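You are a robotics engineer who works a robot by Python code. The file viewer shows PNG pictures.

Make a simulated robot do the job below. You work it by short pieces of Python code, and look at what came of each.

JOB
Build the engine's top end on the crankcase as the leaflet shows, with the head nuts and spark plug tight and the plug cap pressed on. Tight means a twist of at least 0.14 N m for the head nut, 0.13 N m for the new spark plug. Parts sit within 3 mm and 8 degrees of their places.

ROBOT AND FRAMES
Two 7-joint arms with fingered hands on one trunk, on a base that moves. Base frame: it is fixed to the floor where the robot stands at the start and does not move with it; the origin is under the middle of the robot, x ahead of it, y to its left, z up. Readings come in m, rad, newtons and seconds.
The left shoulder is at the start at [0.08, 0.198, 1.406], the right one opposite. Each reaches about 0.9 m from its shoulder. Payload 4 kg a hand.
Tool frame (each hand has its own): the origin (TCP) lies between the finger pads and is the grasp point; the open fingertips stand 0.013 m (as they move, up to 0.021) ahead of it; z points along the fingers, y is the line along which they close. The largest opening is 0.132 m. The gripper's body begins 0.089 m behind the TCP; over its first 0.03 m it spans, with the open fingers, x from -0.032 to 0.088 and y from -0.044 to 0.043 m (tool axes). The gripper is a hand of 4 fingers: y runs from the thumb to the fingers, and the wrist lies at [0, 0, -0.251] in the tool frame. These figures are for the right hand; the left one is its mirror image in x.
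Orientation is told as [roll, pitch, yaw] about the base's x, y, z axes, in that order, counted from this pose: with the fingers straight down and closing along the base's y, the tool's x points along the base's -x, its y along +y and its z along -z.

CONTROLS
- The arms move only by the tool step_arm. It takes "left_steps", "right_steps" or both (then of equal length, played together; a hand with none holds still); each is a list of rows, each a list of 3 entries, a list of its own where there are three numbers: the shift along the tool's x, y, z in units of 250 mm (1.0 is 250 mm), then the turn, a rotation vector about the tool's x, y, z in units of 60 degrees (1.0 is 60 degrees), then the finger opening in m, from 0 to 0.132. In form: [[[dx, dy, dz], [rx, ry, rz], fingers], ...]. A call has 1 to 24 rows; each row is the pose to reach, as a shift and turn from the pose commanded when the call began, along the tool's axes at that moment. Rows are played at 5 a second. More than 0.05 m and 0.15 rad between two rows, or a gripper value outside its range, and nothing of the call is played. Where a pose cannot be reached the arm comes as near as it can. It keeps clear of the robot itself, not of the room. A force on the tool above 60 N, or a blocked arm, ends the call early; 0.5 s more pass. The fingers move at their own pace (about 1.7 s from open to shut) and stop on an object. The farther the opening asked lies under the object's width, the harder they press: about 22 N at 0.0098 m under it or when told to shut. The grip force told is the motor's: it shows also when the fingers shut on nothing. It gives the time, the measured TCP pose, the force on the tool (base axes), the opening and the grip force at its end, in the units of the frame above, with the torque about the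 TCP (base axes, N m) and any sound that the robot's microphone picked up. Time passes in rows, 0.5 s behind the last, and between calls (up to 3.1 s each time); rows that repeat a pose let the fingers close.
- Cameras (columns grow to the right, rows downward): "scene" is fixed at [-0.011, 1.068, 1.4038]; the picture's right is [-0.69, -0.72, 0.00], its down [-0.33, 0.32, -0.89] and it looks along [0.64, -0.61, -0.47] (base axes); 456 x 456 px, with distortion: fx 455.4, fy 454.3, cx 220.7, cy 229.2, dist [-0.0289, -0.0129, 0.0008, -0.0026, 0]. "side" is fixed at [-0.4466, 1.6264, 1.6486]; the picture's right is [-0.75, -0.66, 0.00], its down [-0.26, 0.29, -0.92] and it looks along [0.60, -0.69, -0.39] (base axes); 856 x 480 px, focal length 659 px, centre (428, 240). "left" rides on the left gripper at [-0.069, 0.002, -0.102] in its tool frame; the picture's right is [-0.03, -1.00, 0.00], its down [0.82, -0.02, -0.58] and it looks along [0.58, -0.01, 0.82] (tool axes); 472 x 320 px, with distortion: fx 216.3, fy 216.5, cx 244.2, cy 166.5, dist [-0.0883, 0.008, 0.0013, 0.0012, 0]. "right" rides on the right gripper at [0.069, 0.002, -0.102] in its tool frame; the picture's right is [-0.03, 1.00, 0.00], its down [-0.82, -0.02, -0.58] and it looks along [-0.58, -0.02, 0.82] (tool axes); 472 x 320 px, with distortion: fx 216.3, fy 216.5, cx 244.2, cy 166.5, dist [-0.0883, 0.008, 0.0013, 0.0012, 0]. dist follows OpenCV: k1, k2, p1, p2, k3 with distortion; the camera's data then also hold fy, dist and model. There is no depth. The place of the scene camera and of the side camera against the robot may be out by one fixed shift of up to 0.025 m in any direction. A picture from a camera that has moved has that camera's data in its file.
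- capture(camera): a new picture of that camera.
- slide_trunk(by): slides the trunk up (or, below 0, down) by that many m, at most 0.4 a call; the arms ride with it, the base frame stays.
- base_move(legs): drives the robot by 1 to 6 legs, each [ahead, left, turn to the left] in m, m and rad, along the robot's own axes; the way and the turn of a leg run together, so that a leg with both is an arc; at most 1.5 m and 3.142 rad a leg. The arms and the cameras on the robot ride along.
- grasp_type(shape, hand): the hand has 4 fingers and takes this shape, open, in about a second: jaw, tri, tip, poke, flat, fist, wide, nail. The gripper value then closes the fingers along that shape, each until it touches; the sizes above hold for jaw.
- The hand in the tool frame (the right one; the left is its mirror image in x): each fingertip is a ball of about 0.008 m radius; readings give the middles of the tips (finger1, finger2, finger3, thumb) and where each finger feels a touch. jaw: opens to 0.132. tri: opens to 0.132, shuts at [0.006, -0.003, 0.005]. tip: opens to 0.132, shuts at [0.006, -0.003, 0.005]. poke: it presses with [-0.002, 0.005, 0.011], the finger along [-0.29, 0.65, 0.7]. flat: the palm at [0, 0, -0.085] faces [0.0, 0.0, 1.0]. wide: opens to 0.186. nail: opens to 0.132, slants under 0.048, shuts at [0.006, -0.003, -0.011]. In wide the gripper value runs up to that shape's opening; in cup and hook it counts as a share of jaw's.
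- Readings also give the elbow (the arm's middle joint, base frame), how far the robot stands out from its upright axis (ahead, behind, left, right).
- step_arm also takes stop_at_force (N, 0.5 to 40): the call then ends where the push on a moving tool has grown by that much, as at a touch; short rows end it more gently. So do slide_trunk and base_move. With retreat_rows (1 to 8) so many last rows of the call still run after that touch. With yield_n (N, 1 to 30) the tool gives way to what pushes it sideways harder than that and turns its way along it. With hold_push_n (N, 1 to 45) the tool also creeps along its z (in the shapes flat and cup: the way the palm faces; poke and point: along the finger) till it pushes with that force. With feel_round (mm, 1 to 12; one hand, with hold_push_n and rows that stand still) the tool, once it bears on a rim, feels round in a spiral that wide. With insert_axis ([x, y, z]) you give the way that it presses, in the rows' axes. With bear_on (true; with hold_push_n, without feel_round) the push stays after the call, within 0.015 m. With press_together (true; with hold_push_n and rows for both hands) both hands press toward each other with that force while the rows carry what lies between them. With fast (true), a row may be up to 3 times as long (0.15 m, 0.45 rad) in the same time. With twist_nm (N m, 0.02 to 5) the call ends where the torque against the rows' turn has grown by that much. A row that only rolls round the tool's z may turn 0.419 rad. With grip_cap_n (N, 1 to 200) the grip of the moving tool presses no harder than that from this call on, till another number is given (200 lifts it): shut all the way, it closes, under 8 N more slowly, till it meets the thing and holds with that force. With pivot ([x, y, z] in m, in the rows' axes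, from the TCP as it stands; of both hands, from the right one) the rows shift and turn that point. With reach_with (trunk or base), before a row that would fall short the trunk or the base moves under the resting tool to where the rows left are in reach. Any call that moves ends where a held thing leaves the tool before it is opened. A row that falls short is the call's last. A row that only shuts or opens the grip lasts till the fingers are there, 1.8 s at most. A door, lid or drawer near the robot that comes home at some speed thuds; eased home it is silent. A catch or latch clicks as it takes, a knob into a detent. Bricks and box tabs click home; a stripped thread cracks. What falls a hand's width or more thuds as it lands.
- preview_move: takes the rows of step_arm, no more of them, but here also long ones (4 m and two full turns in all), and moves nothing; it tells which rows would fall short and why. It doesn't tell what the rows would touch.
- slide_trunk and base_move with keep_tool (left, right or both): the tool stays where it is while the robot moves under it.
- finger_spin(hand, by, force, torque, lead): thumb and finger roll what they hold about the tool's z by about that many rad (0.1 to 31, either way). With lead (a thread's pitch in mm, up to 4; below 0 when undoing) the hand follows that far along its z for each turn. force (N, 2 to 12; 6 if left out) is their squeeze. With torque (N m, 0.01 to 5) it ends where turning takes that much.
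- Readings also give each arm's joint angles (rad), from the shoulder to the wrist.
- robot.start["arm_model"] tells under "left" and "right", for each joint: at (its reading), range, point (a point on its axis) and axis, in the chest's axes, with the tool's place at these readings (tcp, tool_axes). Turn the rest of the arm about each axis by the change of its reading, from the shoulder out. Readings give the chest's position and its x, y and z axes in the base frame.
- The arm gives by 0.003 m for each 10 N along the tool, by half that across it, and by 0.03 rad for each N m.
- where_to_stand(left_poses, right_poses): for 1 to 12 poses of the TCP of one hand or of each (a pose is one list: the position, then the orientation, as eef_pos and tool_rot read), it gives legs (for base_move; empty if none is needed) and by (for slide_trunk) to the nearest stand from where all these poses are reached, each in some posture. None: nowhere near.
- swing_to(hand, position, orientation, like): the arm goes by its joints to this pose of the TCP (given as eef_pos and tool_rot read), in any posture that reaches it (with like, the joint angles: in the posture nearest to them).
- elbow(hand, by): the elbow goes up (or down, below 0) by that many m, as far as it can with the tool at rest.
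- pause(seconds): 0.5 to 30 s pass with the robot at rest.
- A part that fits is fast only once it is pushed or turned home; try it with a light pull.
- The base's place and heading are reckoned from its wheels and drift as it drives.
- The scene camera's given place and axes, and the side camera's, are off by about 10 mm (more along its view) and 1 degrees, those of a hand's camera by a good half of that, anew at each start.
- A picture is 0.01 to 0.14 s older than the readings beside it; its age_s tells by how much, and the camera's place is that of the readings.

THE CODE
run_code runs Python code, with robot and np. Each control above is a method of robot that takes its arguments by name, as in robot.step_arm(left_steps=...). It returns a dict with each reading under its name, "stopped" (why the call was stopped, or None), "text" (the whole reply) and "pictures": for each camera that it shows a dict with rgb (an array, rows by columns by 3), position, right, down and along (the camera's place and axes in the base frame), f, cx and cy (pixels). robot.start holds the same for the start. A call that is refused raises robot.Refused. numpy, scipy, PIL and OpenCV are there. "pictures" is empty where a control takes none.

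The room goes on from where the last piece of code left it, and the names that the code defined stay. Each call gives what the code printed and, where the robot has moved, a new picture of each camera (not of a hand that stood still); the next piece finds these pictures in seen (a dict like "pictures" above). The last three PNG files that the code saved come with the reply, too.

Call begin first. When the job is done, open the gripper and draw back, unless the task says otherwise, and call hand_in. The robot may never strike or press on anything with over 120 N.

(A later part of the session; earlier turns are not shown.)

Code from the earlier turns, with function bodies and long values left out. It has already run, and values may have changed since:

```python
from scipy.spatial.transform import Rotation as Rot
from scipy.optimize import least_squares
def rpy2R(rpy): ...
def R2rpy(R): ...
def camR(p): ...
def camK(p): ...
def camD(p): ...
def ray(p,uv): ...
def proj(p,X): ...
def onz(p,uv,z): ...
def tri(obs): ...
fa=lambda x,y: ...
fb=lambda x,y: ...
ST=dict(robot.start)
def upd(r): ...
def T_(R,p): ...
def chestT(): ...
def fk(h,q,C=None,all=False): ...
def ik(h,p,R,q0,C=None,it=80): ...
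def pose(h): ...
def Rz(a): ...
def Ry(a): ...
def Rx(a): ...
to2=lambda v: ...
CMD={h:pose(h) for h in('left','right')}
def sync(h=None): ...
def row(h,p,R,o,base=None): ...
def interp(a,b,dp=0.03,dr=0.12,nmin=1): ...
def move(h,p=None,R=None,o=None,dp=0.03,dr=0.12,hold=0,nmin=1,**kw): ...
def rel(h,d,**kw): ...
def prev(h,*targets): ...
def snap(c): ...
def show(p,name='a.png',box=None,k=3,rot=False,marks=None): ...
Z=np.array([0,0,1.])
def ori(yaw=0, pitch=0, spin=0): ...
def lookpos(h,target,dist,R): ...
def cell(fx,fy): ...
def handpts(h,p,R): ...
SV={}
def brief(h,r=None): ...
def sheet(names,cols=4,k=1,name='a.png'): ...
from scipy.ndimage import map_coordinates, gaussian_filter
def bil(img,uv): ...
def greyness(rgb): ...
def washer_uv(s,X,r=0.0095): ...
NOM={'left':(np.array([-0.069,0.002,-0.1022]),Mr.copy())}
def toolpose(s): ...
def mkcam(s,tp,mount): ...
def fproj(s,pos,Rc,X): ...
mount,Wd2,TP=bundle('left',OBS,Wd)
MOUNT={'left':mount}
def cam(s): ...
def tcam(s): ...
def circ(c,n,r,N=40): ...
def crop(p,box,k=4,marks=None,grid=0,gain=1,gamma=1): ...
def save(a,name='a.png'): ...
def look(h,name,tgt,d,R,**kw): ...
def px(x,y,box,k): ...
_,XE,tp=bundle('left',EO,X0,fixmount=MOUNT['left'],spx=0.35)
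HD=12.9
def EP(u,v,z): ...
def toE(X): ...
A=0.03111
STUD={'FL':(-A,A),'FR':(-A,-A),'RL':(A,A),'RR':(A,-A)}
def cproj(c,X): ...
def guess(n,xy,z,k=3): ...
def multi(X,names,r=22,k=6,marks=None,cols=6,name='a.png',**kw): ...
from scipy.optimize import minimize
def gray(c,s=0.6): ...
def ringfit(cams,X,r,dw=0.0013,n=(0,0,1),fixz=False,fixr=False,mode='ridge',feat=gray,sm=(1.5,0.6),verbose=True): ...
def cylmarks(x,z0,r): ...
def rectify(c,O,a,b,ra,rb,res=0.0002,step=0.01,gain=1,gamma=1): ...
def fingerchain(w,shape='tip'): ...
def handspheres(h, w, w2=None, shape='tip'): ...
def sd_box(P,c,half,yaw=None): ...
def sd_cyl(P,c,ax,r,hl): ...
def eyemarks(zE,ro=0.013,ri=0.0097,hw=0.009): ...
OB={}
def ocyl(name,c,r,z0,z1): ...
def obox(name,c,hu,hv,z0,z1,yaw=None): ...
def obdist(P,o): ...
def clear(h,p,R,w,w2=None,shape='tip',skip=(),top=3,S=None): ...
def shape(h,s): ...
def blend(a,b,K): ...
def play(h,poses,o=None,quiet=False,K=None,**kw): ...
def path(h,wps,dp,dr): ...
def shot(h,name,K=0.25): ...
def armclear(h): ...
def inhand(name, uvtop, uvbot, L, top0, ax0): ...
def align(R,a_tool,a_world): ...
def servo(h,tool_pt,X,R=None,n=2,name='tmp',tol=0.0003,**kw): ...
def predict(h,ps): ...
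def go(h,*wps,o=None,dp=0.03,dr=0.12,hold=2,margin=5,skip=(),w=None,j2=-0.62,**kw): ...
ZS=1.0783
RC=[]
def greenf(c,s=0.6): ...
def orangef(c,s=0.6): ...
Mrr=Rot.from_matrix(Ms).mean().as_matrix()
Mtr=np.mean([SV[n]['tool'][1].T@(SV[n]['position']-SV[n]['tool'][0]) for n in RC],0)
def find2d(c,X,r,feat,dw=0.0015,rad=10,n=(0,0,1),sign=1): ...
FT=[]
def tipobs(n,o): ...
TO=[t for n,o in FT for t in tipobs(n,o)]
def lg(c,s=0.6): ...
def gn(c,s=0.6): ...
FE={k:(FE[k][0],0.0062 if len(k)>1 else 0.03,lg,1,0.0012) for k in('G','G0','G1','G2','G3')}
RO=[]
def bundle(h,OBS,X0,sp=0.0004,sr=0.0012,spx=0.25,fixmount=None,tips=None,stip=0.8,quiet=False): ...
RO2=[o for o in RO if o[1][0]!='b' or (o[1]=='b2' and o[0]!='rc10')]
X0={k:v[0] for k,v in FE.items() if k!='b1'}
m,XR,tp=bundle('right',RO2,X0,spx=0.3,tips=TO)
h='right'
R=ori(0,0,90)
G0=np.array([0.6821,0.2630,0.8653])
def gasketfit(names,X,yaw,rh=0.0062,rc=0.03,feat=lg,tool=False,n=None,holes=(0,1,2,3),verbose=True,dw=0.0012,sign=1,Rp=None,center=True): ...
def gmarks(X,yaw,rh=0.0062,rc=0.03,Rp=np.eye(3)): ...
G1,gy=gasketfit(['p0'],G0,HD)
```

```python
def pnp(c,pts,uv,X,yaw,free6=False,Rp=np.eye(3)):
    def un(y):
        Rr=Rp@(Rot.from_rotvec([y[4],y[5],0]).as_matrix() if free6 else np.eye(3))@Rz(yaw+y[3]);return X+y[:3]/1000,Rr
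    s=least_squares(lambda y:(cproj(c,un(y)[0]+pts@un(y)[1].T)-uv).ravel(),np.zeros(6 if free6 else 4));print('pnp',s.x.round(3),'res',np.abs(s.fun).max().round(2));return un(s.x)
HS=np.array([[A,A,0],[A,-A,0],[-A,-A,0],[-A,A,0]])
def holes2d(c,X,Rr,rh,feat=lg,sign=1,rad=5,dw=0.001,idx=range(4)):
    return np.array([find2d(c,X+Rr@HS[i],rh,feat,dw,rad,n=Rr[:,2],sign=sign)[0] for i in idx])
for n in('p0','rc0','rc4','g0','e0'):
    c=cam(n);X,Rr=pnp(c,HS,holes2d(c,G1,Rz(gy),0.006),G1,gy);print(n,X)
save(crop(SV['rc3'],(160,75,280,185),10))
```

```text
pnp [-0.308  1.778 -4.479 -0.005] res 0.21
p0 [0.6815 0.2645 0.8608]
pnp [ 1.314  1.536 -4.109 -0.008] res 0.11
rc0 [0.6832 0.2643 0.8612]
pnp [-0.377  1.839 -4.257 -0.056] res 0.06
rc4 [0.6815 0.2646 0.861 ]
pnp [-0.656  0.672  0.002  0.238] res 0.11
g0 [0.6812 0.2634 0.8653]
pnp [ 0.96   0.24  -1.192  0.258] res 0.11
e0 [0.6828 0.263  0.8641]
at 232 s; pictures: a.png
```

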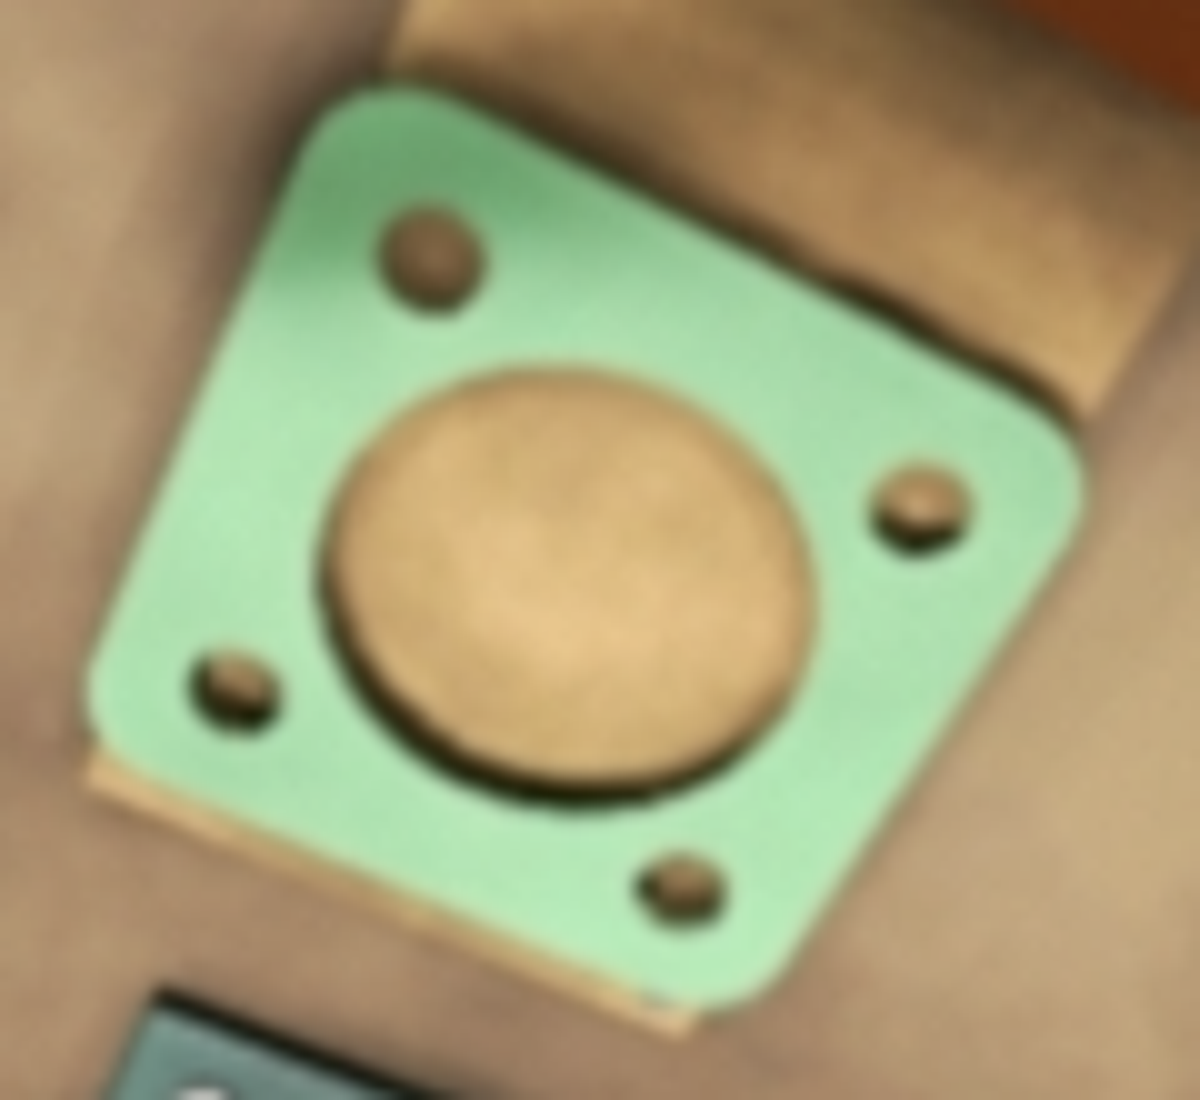

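```python
def bundle2(h,names,spacing=0.0621,usetips=True):
    obs={n:holes2d(cam(n),G1-0.002*Z,Rz(gy),0.006) for n in names};tps={n:toolpose(SV[n]) for n in names};base=NOM[h]
    ex_={n:[o for o in RO2 if o[0]==n and o[1] in('s1','s2','b2')] for n in names};kk=['s1','s2','b2']
    def f(x):
        mount=(base[0]+x[:3],base[1]@Rot.from_rotvec(x[3:6]).as_matrix());P=x[6:9]+(HS/A*spacing/2)@Rz(np.degrees(x[9])).T;Xs=x[10:19].reshape(3,3);D=x[19:].reshape(-1,6);r=[]
        for n,d in zip(names,D):
            p,R=tps[n];p=p+d[:3];R=Rot.from_rotvec(d[3:]).as_matrix()@R
            r.append(((fproj(SV[n],p+R@mount[0],R@mount[1],P)-obs[n])/0.2).ravel())
            for o in ex_[n]:r.append((fproj(SV[n],p+R@mount[0],R@mount[1],Xs[kk.index(o[1])])[0]-o[2])/0.3)
        tr=fproj(SV[names[0]],mount[0],mount[1],np.array([t[0] for t in TO]))-np.array([t[1] for t in TO]);f.tr=tr
        return np.r_[np.concatenate(r),(D/np.r_[[.0004]*3,[.0012]*3]).ravel(),x[:3]/0.005,x[3:6]/0.01,tr.mean(0)/0.4*usetips]
    x0=np.r_[np.zeros(6),G1,np.radians(gy),np.ravel([XR[k] for k in kk]),np.zeros(6*len(names))]
    s=least_squares(f,x0,x_scale=1e-3);sd=np.sqrt(np.diag(np.linalg.inv(s.jac.T@s.jac)));f(s.x)
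    print('cost',round(s.cost,1),'mount',s.x[:6]*1000,sd[:6]*1000,'G',s.x[6:9],sd[6:9]*1000,np.degrees(s.x[9]),'\nscrews',s.x[10:19],'tipmean',f.tr.mean(0),'pose adj',s.x[19:].reshape(-1,6).std(0)*1000)
    print(f.tr.round(1).tolist());print((s.x[19:].reshape(-1,6)*1000).round(1).tolist())
    return (base[0]+s.x[:3],base[1]@Rot.from_rotvec(s.x[3:6]).as_matrix()),s.x[6:9]
nn=['rc0','rc1','rc2','rc3','rc4','rc5','rc6','rc12','p0']
m1,_=bundle2('right',nn,usetips=False);m2,G2=bundle2('right',nn)
```

```text
cost 14.9 mount [-1.5052  3.0703 -2.9877 -8.4593  6.0821 -0.5671] [0.4253 0.4806 1.7779 1.7905 3.3223 5.0351] G [0.6821 0.264  0.8628] [0.3929 0.2116 1.7627] 12.600053747420782 
screws [0.541  0.3382 0.8592 0.6702 0.367  0.8593 0.7601 0.0933 0.8533] tipmean [-0.3441  1.0612] pose adj [0.1995 0.3508 0.2022 0.4947 0.2715 0.2329]
[[0.3, 0.5], [-1.3, 0.3], [1.3, 1.2], [-1.7, 1.3], [0.7, 1.2], [-1.4, 0.5], [0.8, 1.4], [-1.5, 1.8], [0.3, 0.7], [-1.1, 0.3], [1.0, 1.5], [-1.5, 2.0]]
[[0.1, -0.2, -0.1, -0.4, -0.2, -0.0], [0.1, 0.4, -0.0, 0.7, 0.1, -0.1], [-0.3, 0.0, 0.0, 0.1, 0.3, 0.1], [0.2, -0.7, -0.4, -0.8, -0.4, 0.2], [0.1, 0.5, 0.2, 0.6, -0.1, 0.1], [-0.3, -0.2, -0.1, -0.1, 0.5, -0.1], [0.2, -0.2, -0.2, -0.6, -0.2, -0.5], [-0.1, -0.1, 0.4, 0.2, -0.1, 0.4], [-0.1, 0.4, 0.1, 0.3, 0.1, 0.0]]
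cost 15.3 mount [-1.5397  3.0558 -4.1293 -8.354   5.2667  1.1102] [0.4084 0.4294 0.5781 1.7305 3.1715 4.4493] G [0.6821 0.264  0.864 ] [0.3372 0.2111 0.6839] 12.491422316343927 
screws [0.5412 0.3386 0.8603 0.6704 0.367  0.8604 0.7599 0.0931 0.8543] tipmean [-0.1264  0.0642] pose adj [0.2072 0.351  0.2019 0.4998 0.2619 0.2416]
[[1.1, -0.4], [-1.6, -1.0], [2.2, 0.4], [-2.3, 0.3], [1.3, 0.2], [-1.5, -0.7], [1.4, 0.6], [-1.8, 0.8], [0.8, -0.4], [-1.1, -0.8], [1.5, 0.7], [-1.6, 1.0]]
[[0.1, -0.1, -0.1, -0.4, -0.1, -0.0], [0.1, 0.4, -0.0, 0.7, 0.1, -0.0], [-0.4, -0.0, 0.0, 0.1, 0.4, 0.1], [0.2, -0.7, -0.3, -0.8, -0.3, 0.2], [0.2, 0.5, 0.2, 0.6, -0.2, 0.0], [-0.2, -0.2, -0.1, -0.1, 0.4, -0.2], [0.3, -0.2, -0.2, -0.6, -0.4, -0.5], [-0.1, -0.0, 0.4, 0.2, -0.1, 0.4], [-0.1, 0.4, 0.1, 0.3, 0.1, 0.0]]
at 232 s; pictures: none, as the robot has not moved
```

```python
MOUNT['right']=m2;G1,gy=gasketfit(['p0'],G2,HD);R=Rz(gy-HD)@ori(0,0,90)
go(h,(np.r_[G1[:2],0.876],R),dp=0.008,o=0.106,margin=0,skip=('green',));shot(h,'p1');G1,gy=gasketfit(['p1'],G1,gy)
go(h,(np.r_[G1[:2],0.8682],R),dp=0.003,margin=None,stop_at_force=4);shot(h,'p1');c=cam('p1');G1,gy=gasketfit(['p1'],G1,gy);print(c['tp'][1].T@(G1-c['tp'][0]))
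play(h,[CMD[h]]*3,0.099,quiet=True)
play(h,[CMD[h]]*8,0.086,grip_cap_n=10);shot(h,'p2');print(ST['right_fingertips'])
save(crop(cam('p2'),(90,60,400,260),5))
```

```text
shift mm, deg [-0.4  -1.08 -0.43] [73. 75. 73. 71. 72.]
R t=233.6 p=[0.6815 0.2619 0.8758] rpy=[  0.    0.2 102.8] F=[-0.04, 0.03, -0.3] M=[-0.05, 0.0, 0.03] w=0.1056 g=0.0 dcmd=[-0.2 -1.  -0.2] q=[-0.02  0.57  0.38  0.48  2.62  1.71 -0.53] cz=1.4168 | stops so far: 2
shift mm, deg [-0.02  1.52 -0.14] [92. 77. 74. 82. 78.]
R t=234.8 p=[0.6812 0.2641 0.8679] rpy=[ -0.1   0.1 102.4] F=[0.02, 0.2, -0.28] M=[0.04, -0.01, 0.02] w=0.1056 g=0.0 dcmd=[-0.5 -0.3 -0.3] q=[-0.02  0.58  0.35  0.47  2.63  1.68 -0.51] cz=1.4168 | stops so far: 2
shift mm, deg [ 0.59 -0.64  0.19] [98. 78. 77. 84. 80.]
[ 0.0011 -0.0004  0.0041]
R t=239.0 p=[0.6812 0.2641 0.8678] rpy=[ -0.1   0.1 102.4] F=[-0.15, 0.02, 0.35] M=[0.0, -0.02, 0.01] w=0.086 g=0.0 dcmd=[-0.5 -0.6 -0.2] q=[-0.02  0.58  0.35  0.47  2.63  1.68 -0.51] cz=1.4168 STOP: stopped in row 8 (right hand): the held thing left the tool; the commanded pose is now the measured one | stops so far: 2
[[0.0181, 0.0512, 0.0054], [-0.0184, 0.0511, 0.0051], [-0.0184, -0.051, 0.0053], [0.0177, -0.0513, 0.0057]]
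at 239 s; pictures: scene, right, side, a.png
```

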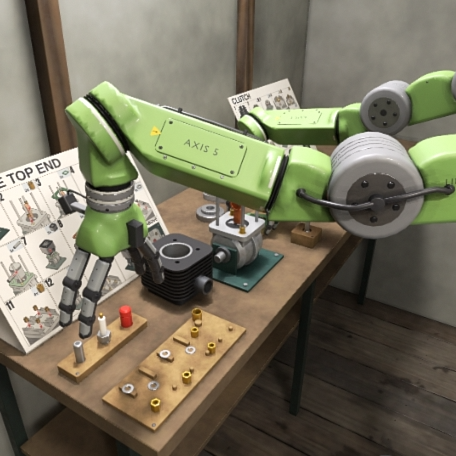

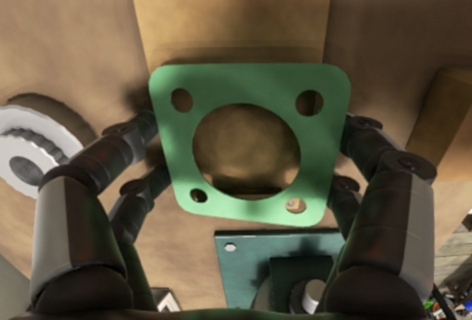

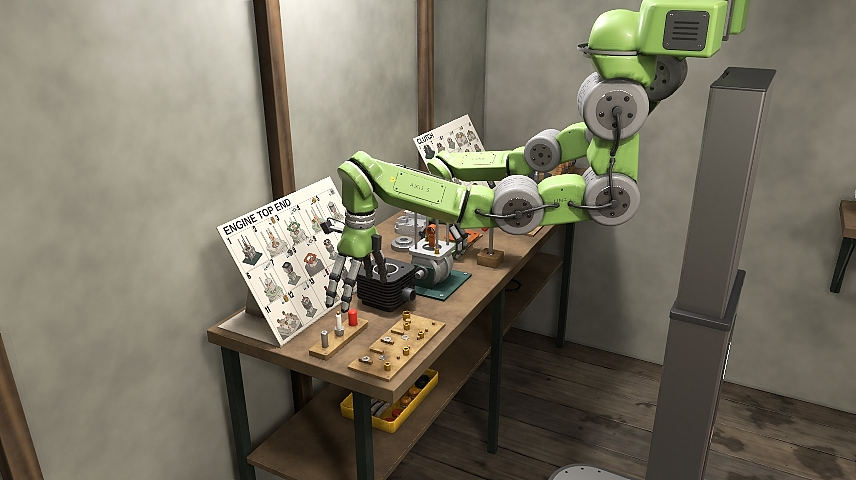

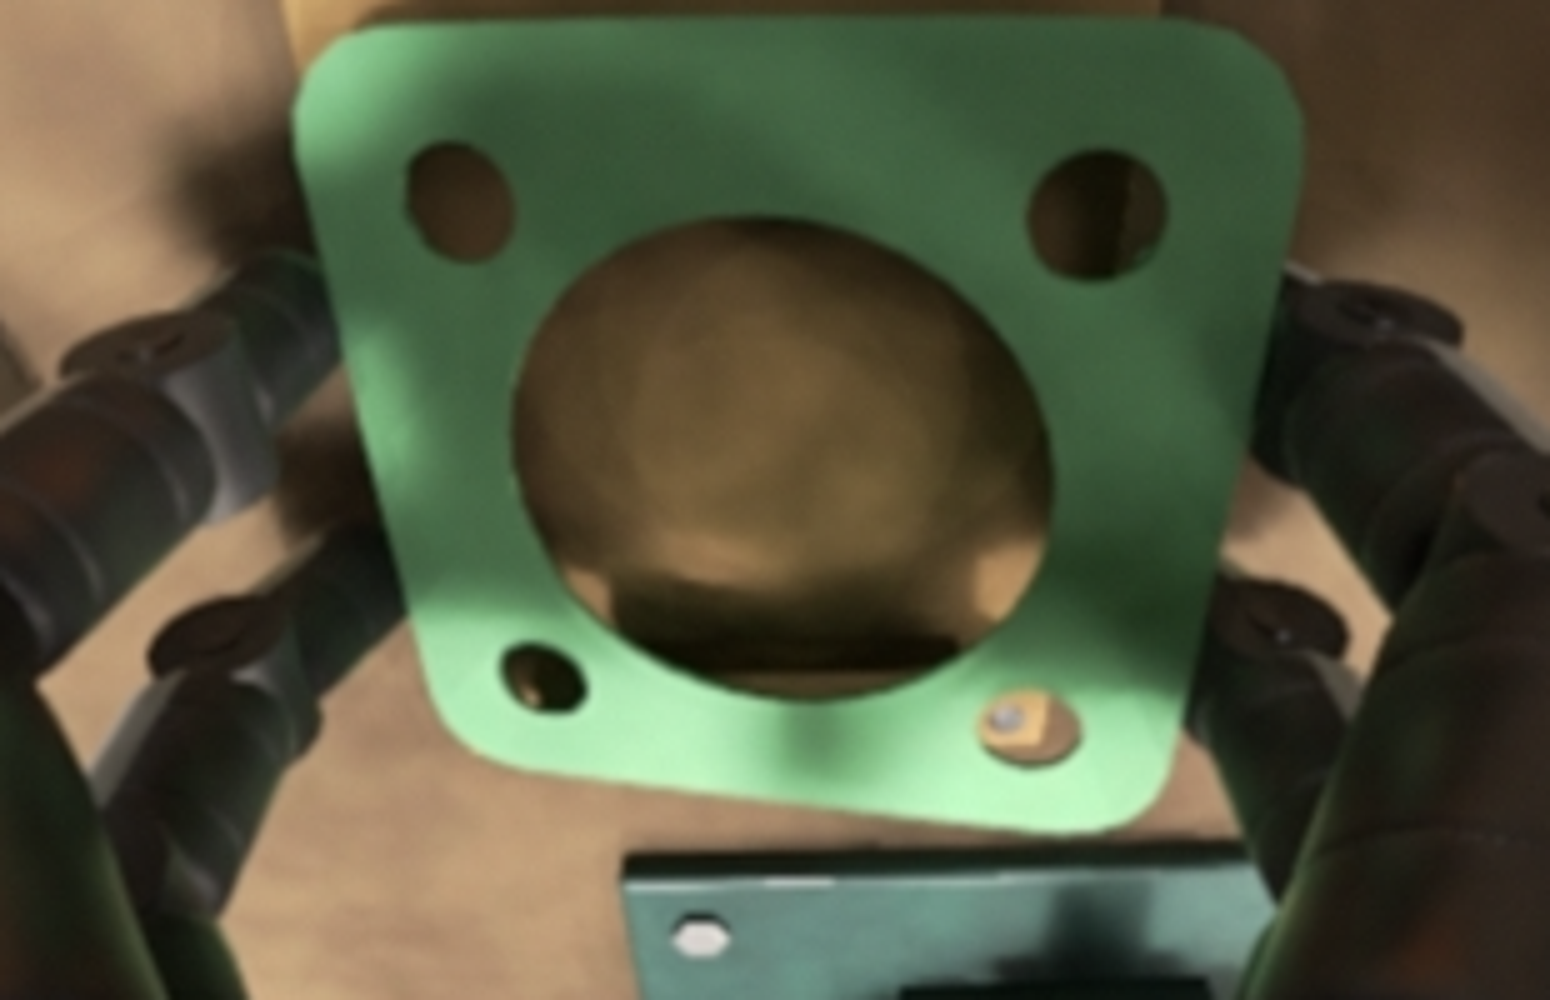

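```python
c=tcam('p2');uv=np.array([px(*a,(90,60),5) for a in((1097,215),(461,203),(544,679),(1030,727))])
Pt=np.array([[A,A,0],[A,-A,0],[-A,-A,0],[-A,A,0]]);X,Rr=pnp(c,Pt,uv,np.array([0,0,-0.004]),0,True);print(X,Rr)
for o in(0.090,0.094,0.098,0.102,0.108): play(h,[CMD[h]]*2,o,quiet=True,grip_cap_n=4)
shot(h,'p3');c=cam('p3')
X,Rr=pnp(c,HS,holes2d(c,G1,Rz(gy),0.006,rad=10),G1,gy,True);print(X,c['tp'][1].T@(X-c['tp'][0]))
save(crop(c,(90,60,400,260),5))
```

```text
pnp [ 1.99   3.848 -1.168 -0.502 -0.178 -0.059] res 0.15
[ 0.002   0.0038 -0.0052] [[ 0.9982  0.014  -0.0586]
 [-0.0034  0.9841  0.1774]
 [ 0.0601 -0.1769  0.9824]]
pnp [-0.488 -0.361  0.154 -0.028 -0.004 -0.002] res 0.17
[0.6818 0.2634 0.8641] [0.0015 0.0001 0.0037]
at 243 s; pictures: scene, right, side, a.png
```

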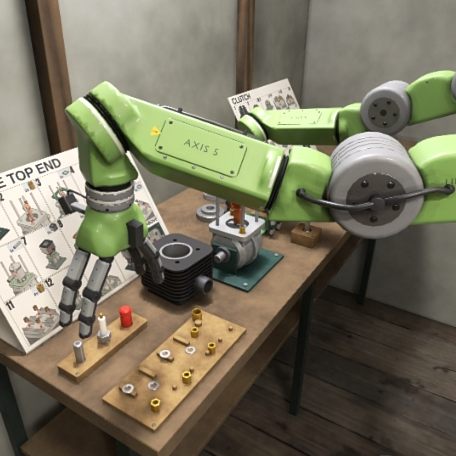

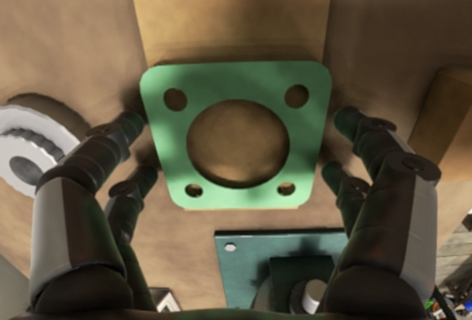

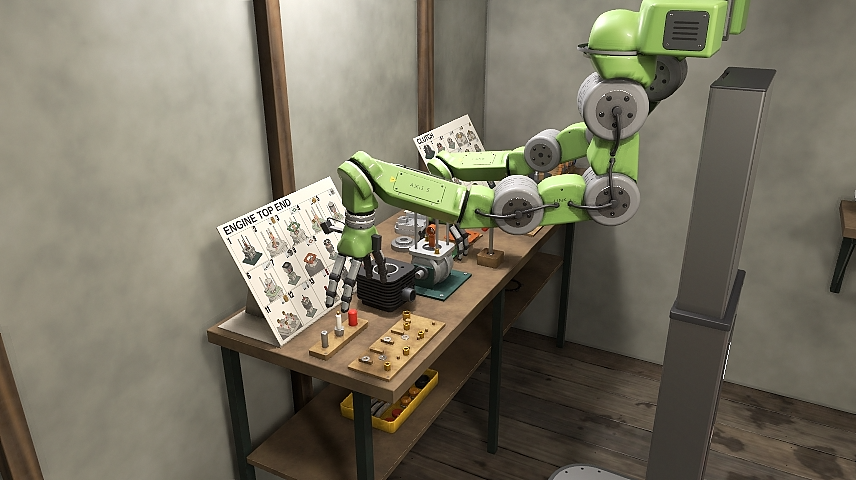

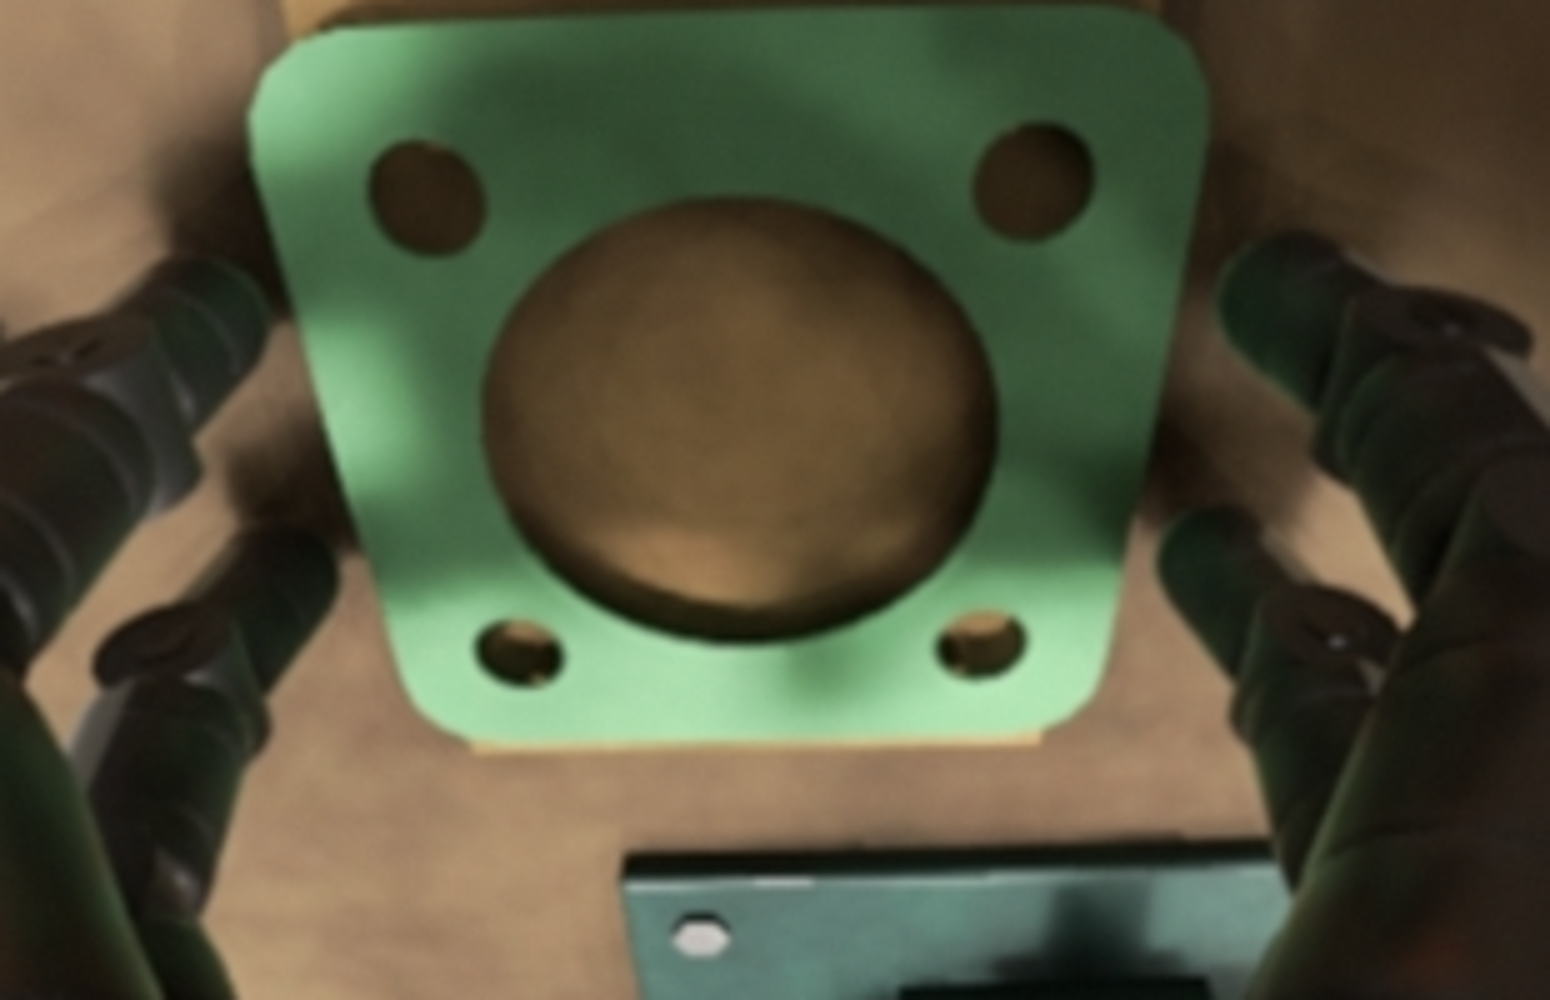

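```python
go(h,(CMD[h][0]+CMD[h][1]@[0.0012,0,-0.0011],None),margin=None,quiet=True);shot(h,'p3');c=cam('p3')
X,Rr=pnp(c,HS,holes2d(c,G1,Rz(gy),0.006,rad=10),G1,gy,True);print(X,c['tp'][1].T@(X-c['tp'][0]))
play(h,[CMD[h]]*2,0.102,quiet=True,grip_cap_n=3);play(h,[CMD[h]]*2,0.098)
play(h,[CMD[h]]*5,0.0935,grip_cap_n=3);shot(h,'p2');print(ST['right_fingertips']);c=cam('p2')
X,Rr=pnp(c,HS,holes2d(c,G1,Rz(gy),0.006,rad=10),G1,gy,True);print(X,c['tp'][1].T@(X-c['tp'][0]))
save(crop(cam('p2'),(90,60,400,260),5))
```

```text
pnp [-0.429 -0.477  0.16  -0.116 -0.001 -0.002] res 0.14
[0.6819 0.2633 0.8641] [ 0.0007 -0.0001  0.0047]
R t=245.6 p=[0.6808 0.2636 0.8689] rpy=[ -0.1   0.1 102.4] F=[-0.48, 0.16, 0.12] M=[-0.02, 0.0, -0.01] w=0.0972 g=0.0 dcmd=[-0.8 -0.4  0.1] q=[-0.02  0.58  0.36  0.48  2.63  1.69 -0.51] cz=1.4168 | stops so far: 2
R t=247.5 p=[0.6807 0.2636 0.8688] rpy=[ -0.1   0.1 102.4] F=[0.05, -0.1, -0.15] M=[0.0, 0.0, 0.02] w=0.0934 g=2.2 dcmd=[-0.9 -0.4 -0. ] q=[-0.02  0.58  0.36  0.48  2.63  1.69 -0.51] cz=1.4168 | right_touch: [[0.0186, 0.0479, 0.0027], [-0.0172, 0.0484, 0.0018], [-0.0182, -0.0485, 0.0026], [0.0182, -0.0475, 0.0043]] | stops so far: 2
[[0.0184, 0.054, 0.0067], [-0.0172, 0.0542, 0.005], [-0.0182, -0.0541, 0.0059], [0.0179, -0.0545, 0.0053]]
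pnp [-1.037 -0.176  2.201 -0.277  0.013  0.013] res 0.04
[0.6813 0.2636 0.8662] [0.0006 0.0006 0.0027]
at 248 s; pictures: scene, right, side, a.png
```

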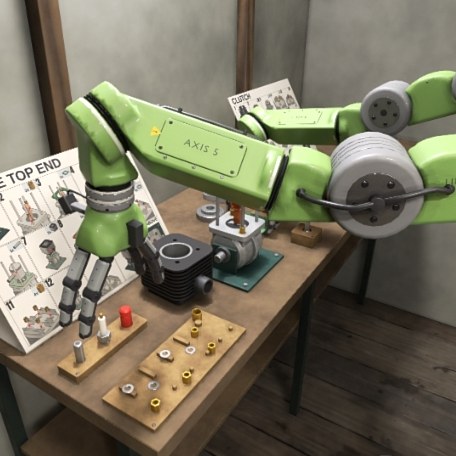

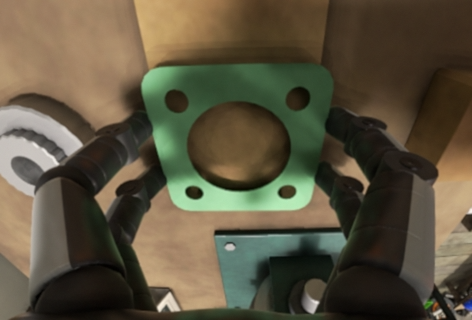

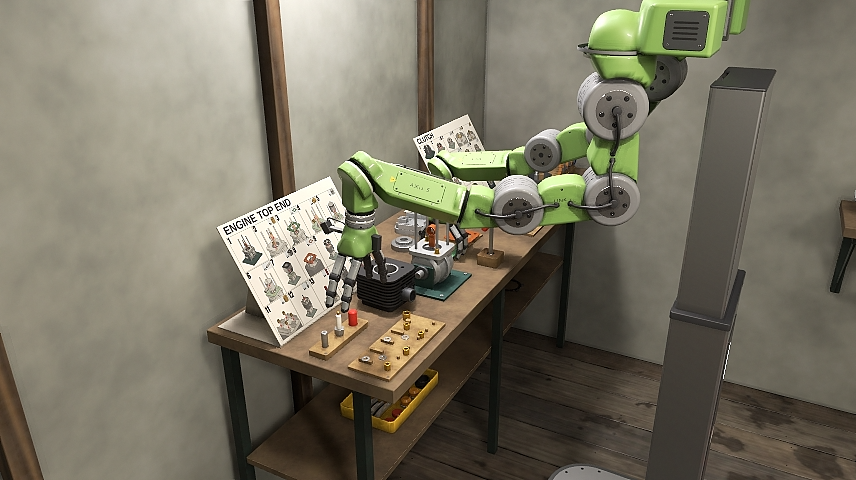

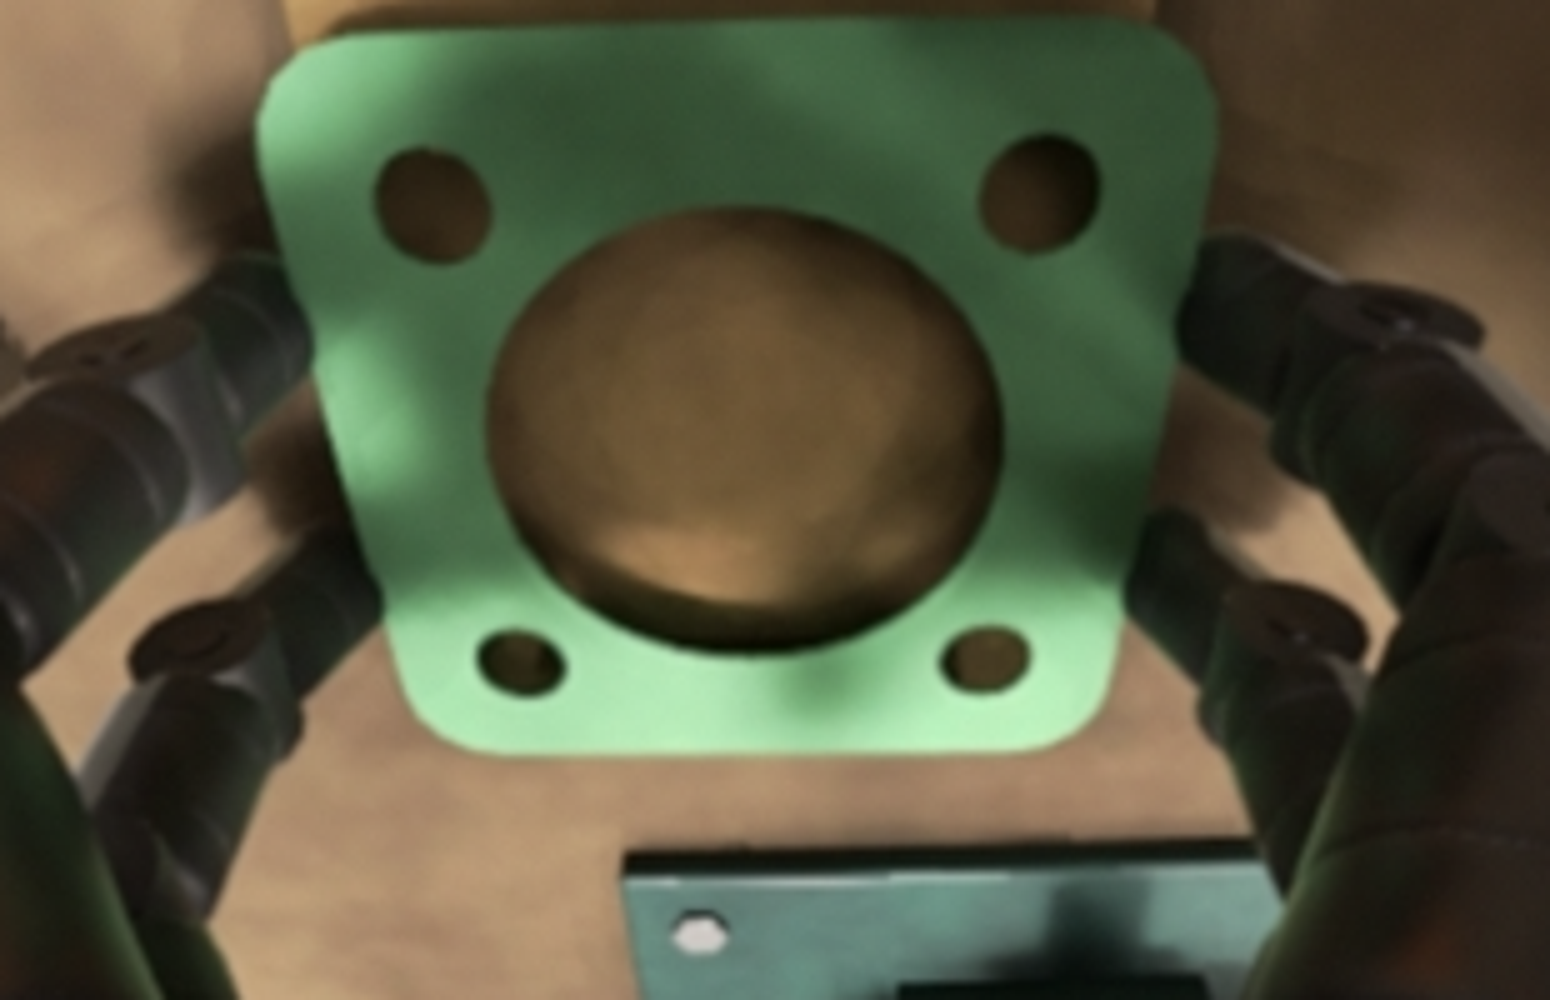

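```python
def gas_inhand(name,X,Rr,rh=0.006,feat=lg,sign=1,rad=4):
    c=tcam(name);uv=holes2d(c,X,Rr,rh,feat,sign,rad);return pnp(c,HS,uv,X,0,True,Rp=Rr)
Xt=c['tp'][1].T@(X-c['tp'][0]);Rt=c['tp'][1].T@Rr
for i in range(2):
    go(h,(CMD[h][0]+0.012*Z,None),dp=0.004,margin=None);shot(h,'p3');Xt,Rt=gas_inhand('p3',Xt,Rt);print(Xt,Rt[:,2])
```

```text
R t=249.0 p=[0.6805 0.2627 0.8801] rpy=[ -0.1   0.1 102.4] F=[-0.13, -0.04, -0.1] M=[0.0, 0.01, -0.02] w=0.0926 g=0.6 dcmd=[-1.2 -1.6 -0.7] q=[-0.02  0.55  0.41  0.5   2.61  1.74 -0.54] cz=1.4168 | right_touch: [[0.0186, 0.0493, 0.0008], [-0.0181, 0.0487, 0.0003], [-0.0177, -0.0471, 0.0027], [0.0181, -0.0479, 0.0038]] | stops so far: 2
pnp [ 0.101  0.325 -0.938  0.417  0.039  0.037] res 0.1
[0.0007 0.0009 0.0017] [ 0.0562 -0.0484 -0.9972]
R t=250.5 p=[0.6812 0.2633 0.8916] rpy=[ -0.1   0.1 102.4] F=[-0.09, -0.1, -0.23] M=[-0.01, 0.0, -0.01] w=0.093 g=0.4 dcmd=[-0.4 -0.5 -1.1] q=[-0.02  0.53  0.45  0.51  2.59  1.78 -0.55] cz=1.4168 | right_touch: [[0.0194, 0.0488, 0.0006], None, None, [0.017, -0.0473, 0.004]] | stops so far: 2
pnp [ 0.191  0.094 -1.015 -0.269  0.035 -0.011] res 0.07
[0.0009 0.001  0.0007] [ 0.0917 -0.037  -0.9951]
at 251 s; pictures: scene, right, side
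```

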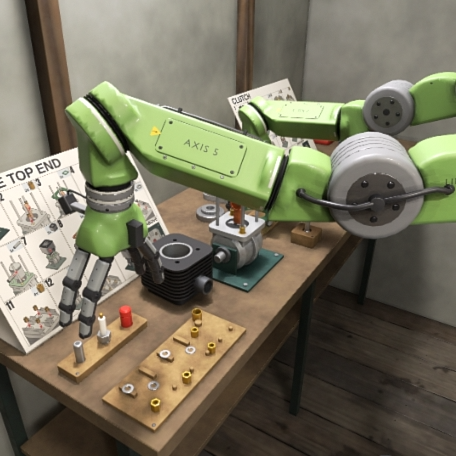

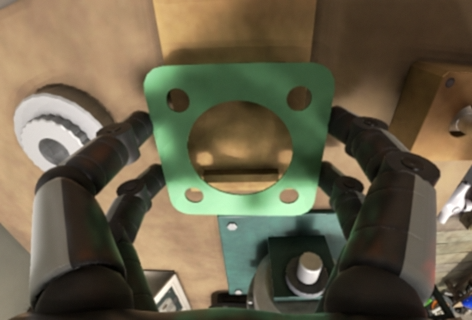

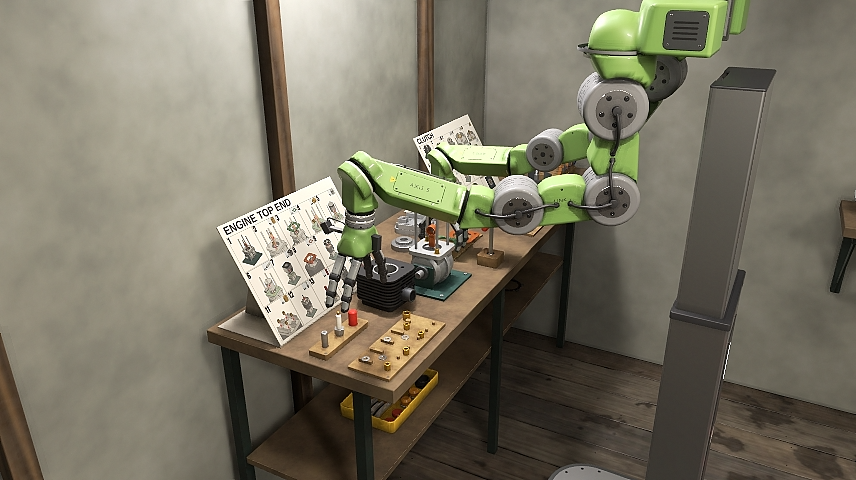

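```python
play(h,[CMD[h]]*5,0.089,grip_cap_n=2);shot(h,'p3');Xt,Rt=gas_inhand('p3',Xt,Rt,rad=12);print(Xt,Rt[:,2])
for i in range(2):
    upd(robot.pause(seconds=3));shot(h,'p3',K=0);Xt,Rt=gas_inhand('p3',Xt,Rt,rad=8);print(Xt,Rt[:,2],ST['right_gripper_width'],ST['right_grip_force'])
```

```text
R t=251.7 p=[0.681  0.2633 0.8916] rpy=[ -0.1   0.1 102.4] F=[0.22, 0.01, -0.03] M=[-0.01, -0.03, -0.02] w=0.0906 g=2.1 dcmd=[-0.7 -0.3 -0.9] q=[-0.02  0.53  0.45  0.51  2.59  1.78 -0.55] cz=1.4168 | right_touch: [[0.0188, 0.0493, 0.0007], [-0.0183, 0.0487, -0.0046], [-0.0175, -0.0473, 0.0008], [0.0193, -0.047, 0.0038]] | stops so far: 2
pnp [ 0.289  0.121 -1.222  0.445  0.052  0.016] res 0.12
[ 0.0012  0.0011 -0.0005] [ 0.1431 -0.053  -0.9883]
pnp [ 0.021  0.007  0.092 -0.01  -0.002 -0.003] res 0.05
[ 0.0012  0.0011 -0.0004] [ 0.141  -0.0497 -0.9888] 0.0906 1.6
pnp [-0.003  0.005  0.002  0.002  0.001  0.   ] res 0.05
[ 0.0012  0.0011 -0.0004] [ 0.1415 -0.0498 -0.9887] 0.0906 2.3
at 258 s; pictures: scene, side
```

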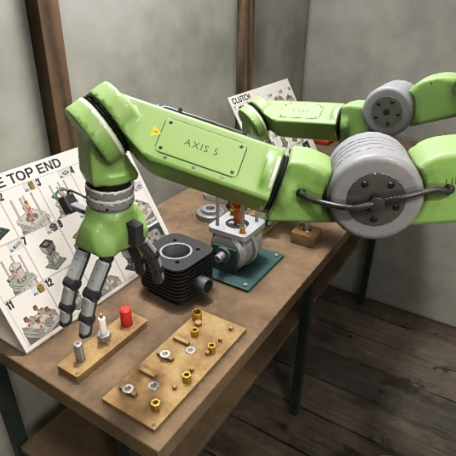

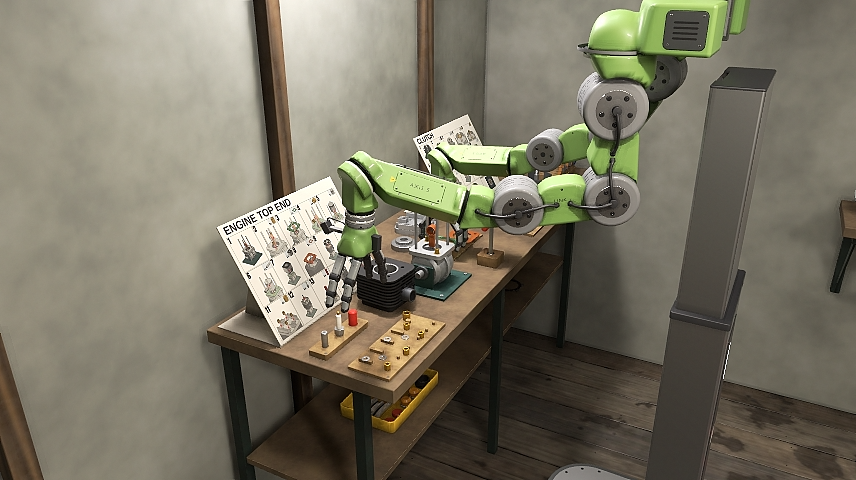

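```python
OB.pop('green')
def level(Rt,R):  # tool orientation that makes the plate square to the engine
    Rw=R@Rt;yaw=np.degrees(np.arctan2(Rw[1,0],Rw[0,0]));return Rz(HD+90*round((yaw-HD)/90))@Rt.T
R=level(Rt,CMD[h][1]);print(np.degrees(R2rpy(R)))
print([clear(h,EP(0,0,z)-R@Xt,R,0.091,top=1)[0] for z in(1.08,1.06,1.04,1.02,1.0)],[clear(h,EP(0,0,z),ori(0,0,90),0.105,top=1)[0] for z in(1.08,1.06,1.04,1.02,1.0,0.99)])
go(h,([0.675,0.27,1.0],None),([0.66,0.29,1.11],R),(EP(0,0,1.11)-R@Xt,R),(EP(0,0,1.095)-R@Xt,R),dp=0.015,hold=3)
shot(h,'p4');Xt,Rt=gas_inhand('p4',Xt,Rt);print(Xt,Rt[:,2]);c=cam('p4')
mk=np.concatenate([cproj(c,circ(EP(u,v,ZS),Z,.0032,12)) for u,v in STUD.values()]+[cproj(tcam('p4'),gmarks(Xt,0,Rp=Rt))])
save(crop(c,(110,50,380,250),5,mk))
```

```text
[ -2.886    8.1363 102.4264]
[(12.4, 'FL'), (12.4, 'FL'), (9.9, 'FL'), (-2.2, 'RL'), (-11.9, 'RL')] [(20.2, 'FL'), (19.7, 'RL'), (15.6, 'FL'), (4.7, 'FL'), (-1.4, 'RL'), (-1.4, 'RL')]
  pred q [-0.44  0.33  1.1   0.51  1.98  2.52 -0.64] err 0.0002
R t=265.0 p=[0.5879 0.4226 1.0957] rpy=[ -2.9   8.1 102.2] F=[0.63, 0.13, -0.33] M=[-0.03, 0.0, -0.02] w=0.0903 g=2.3 dcmd=[-2.5 -0.5  1.2] q=[-0.44  0.31  1.1   0.53  1.96  2.55 -0.67] cz=1.4165 | right_touch: [[0.019, 0.0495, -0.0013], [-0.0176, 0.0485, -0.0058], [-0.0177, -0.0479, 0.0002], [0.0187, -0.0472, 0.0041]] | stops so far: 2
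pnp [ 0.093  0.81   2.047 -2.227 -0.136 -0.253] res 1.43
[0.0013 0.0019 0.0016] [ 0.0048  0.202  -0.9794]
at 265 s; pictures: scene, right, side, a.png
```

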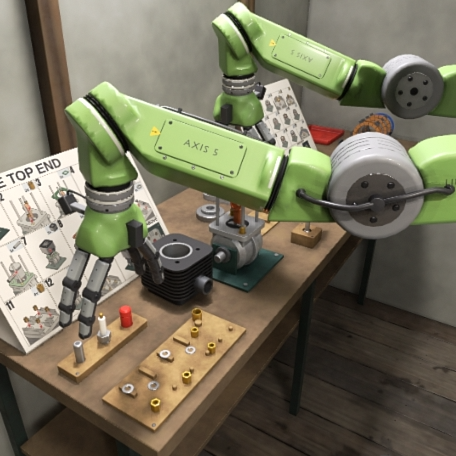

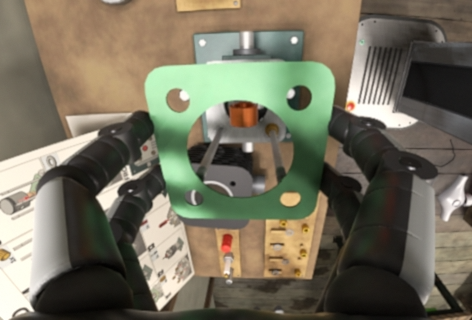

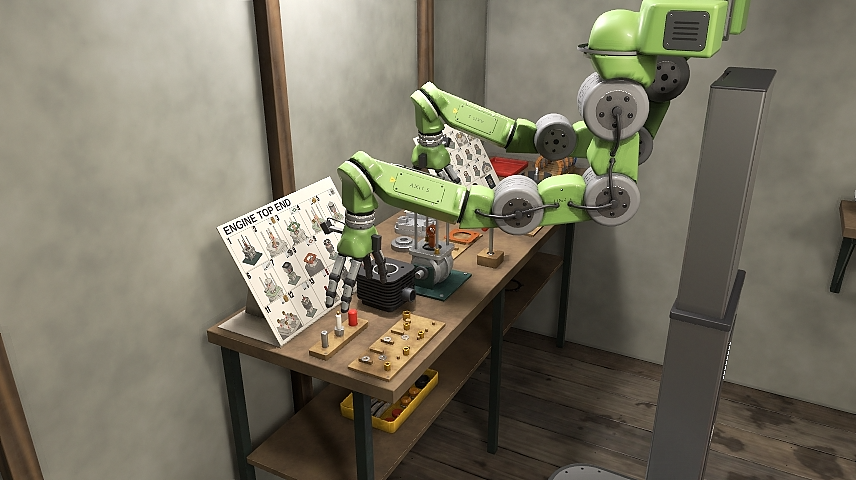

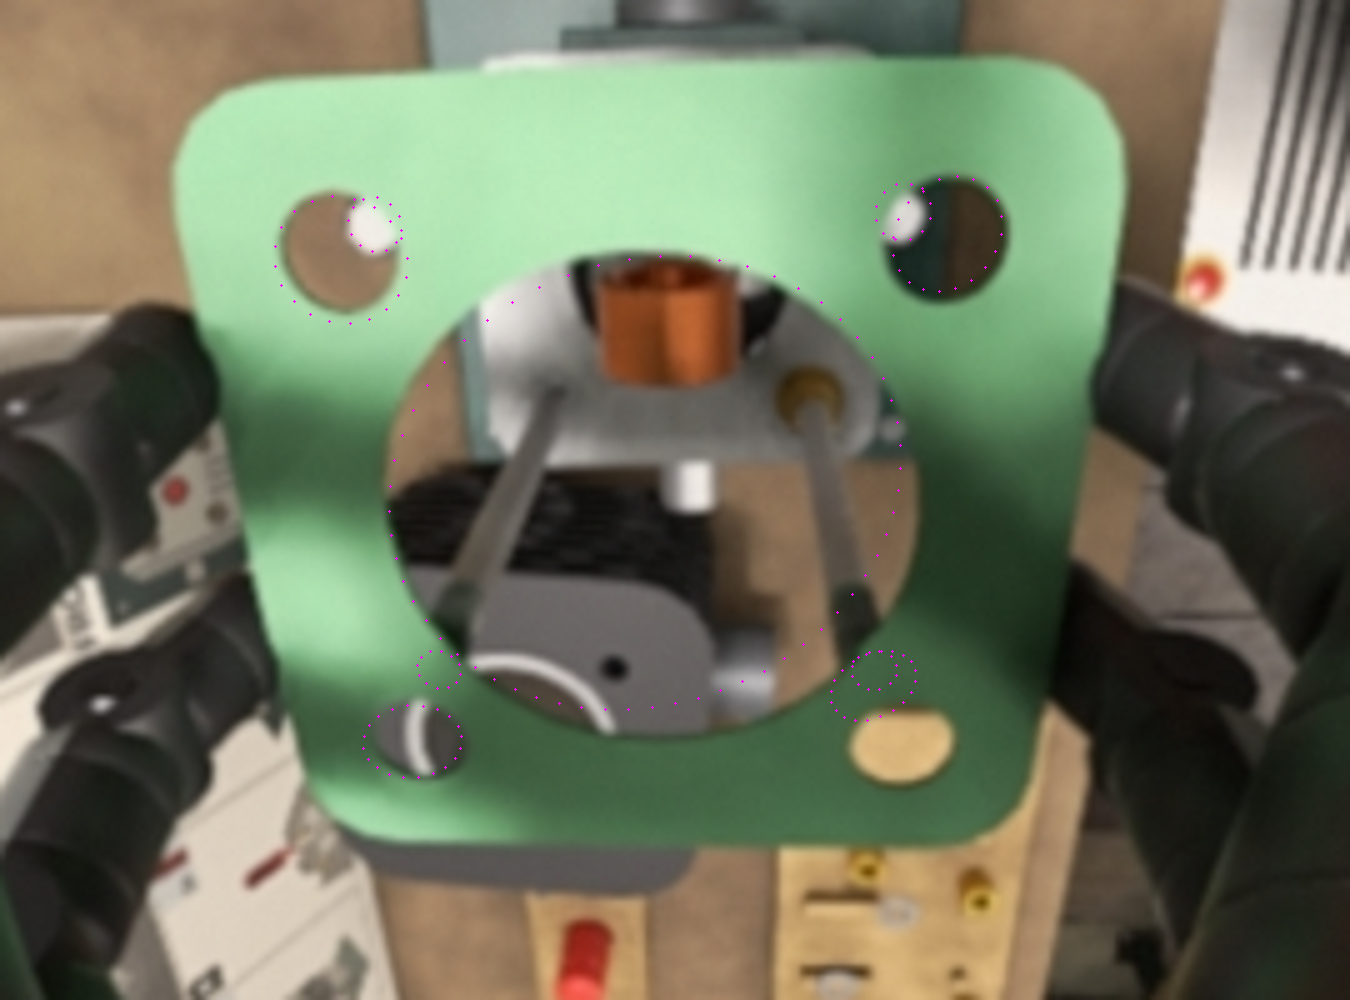

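```python
Xt=np.array([0.0012,0.0011,-0.0004]);Rt=R.T@Rz(HD+0);Rt=level.__globals__['Rt'] if False else R.T@Rz(HD)
Xt,Rt=gas_inhand('p4',Xt,Rt,feat=greenf,rad=4);print(Xt,Rt[:,2])
R=level(Rt,CMD[h][1]);servo(h,Xt,EP(0,0,1.084),R,n=3,name='p5');c=cam('p5')
mk=np.concatenate([cproj(c,circ(EP(u,v,ZS),Z,.0032,12)) for u,v in STUD.values()]+[cproj(tcam('p5'),gmarks(Xt,0,Rp=Rt))])
save(crop(c,(110,50,380,250),5,mk))
```

```text
pnp [ 0.076 -0.062  0.171  0.266 -0.001  0.016] res 0.23
[ 0.0013  0.001  -0.0002] [ 0.1402 -0.0663 -0.9879]
servo err est [ 0.   0.3 -0.1] meas [ 0.1  0.5 -0.3] F [-0.2, 0.0, -0.2]
at 266 s; pictures: scene, right, side, a.png
```

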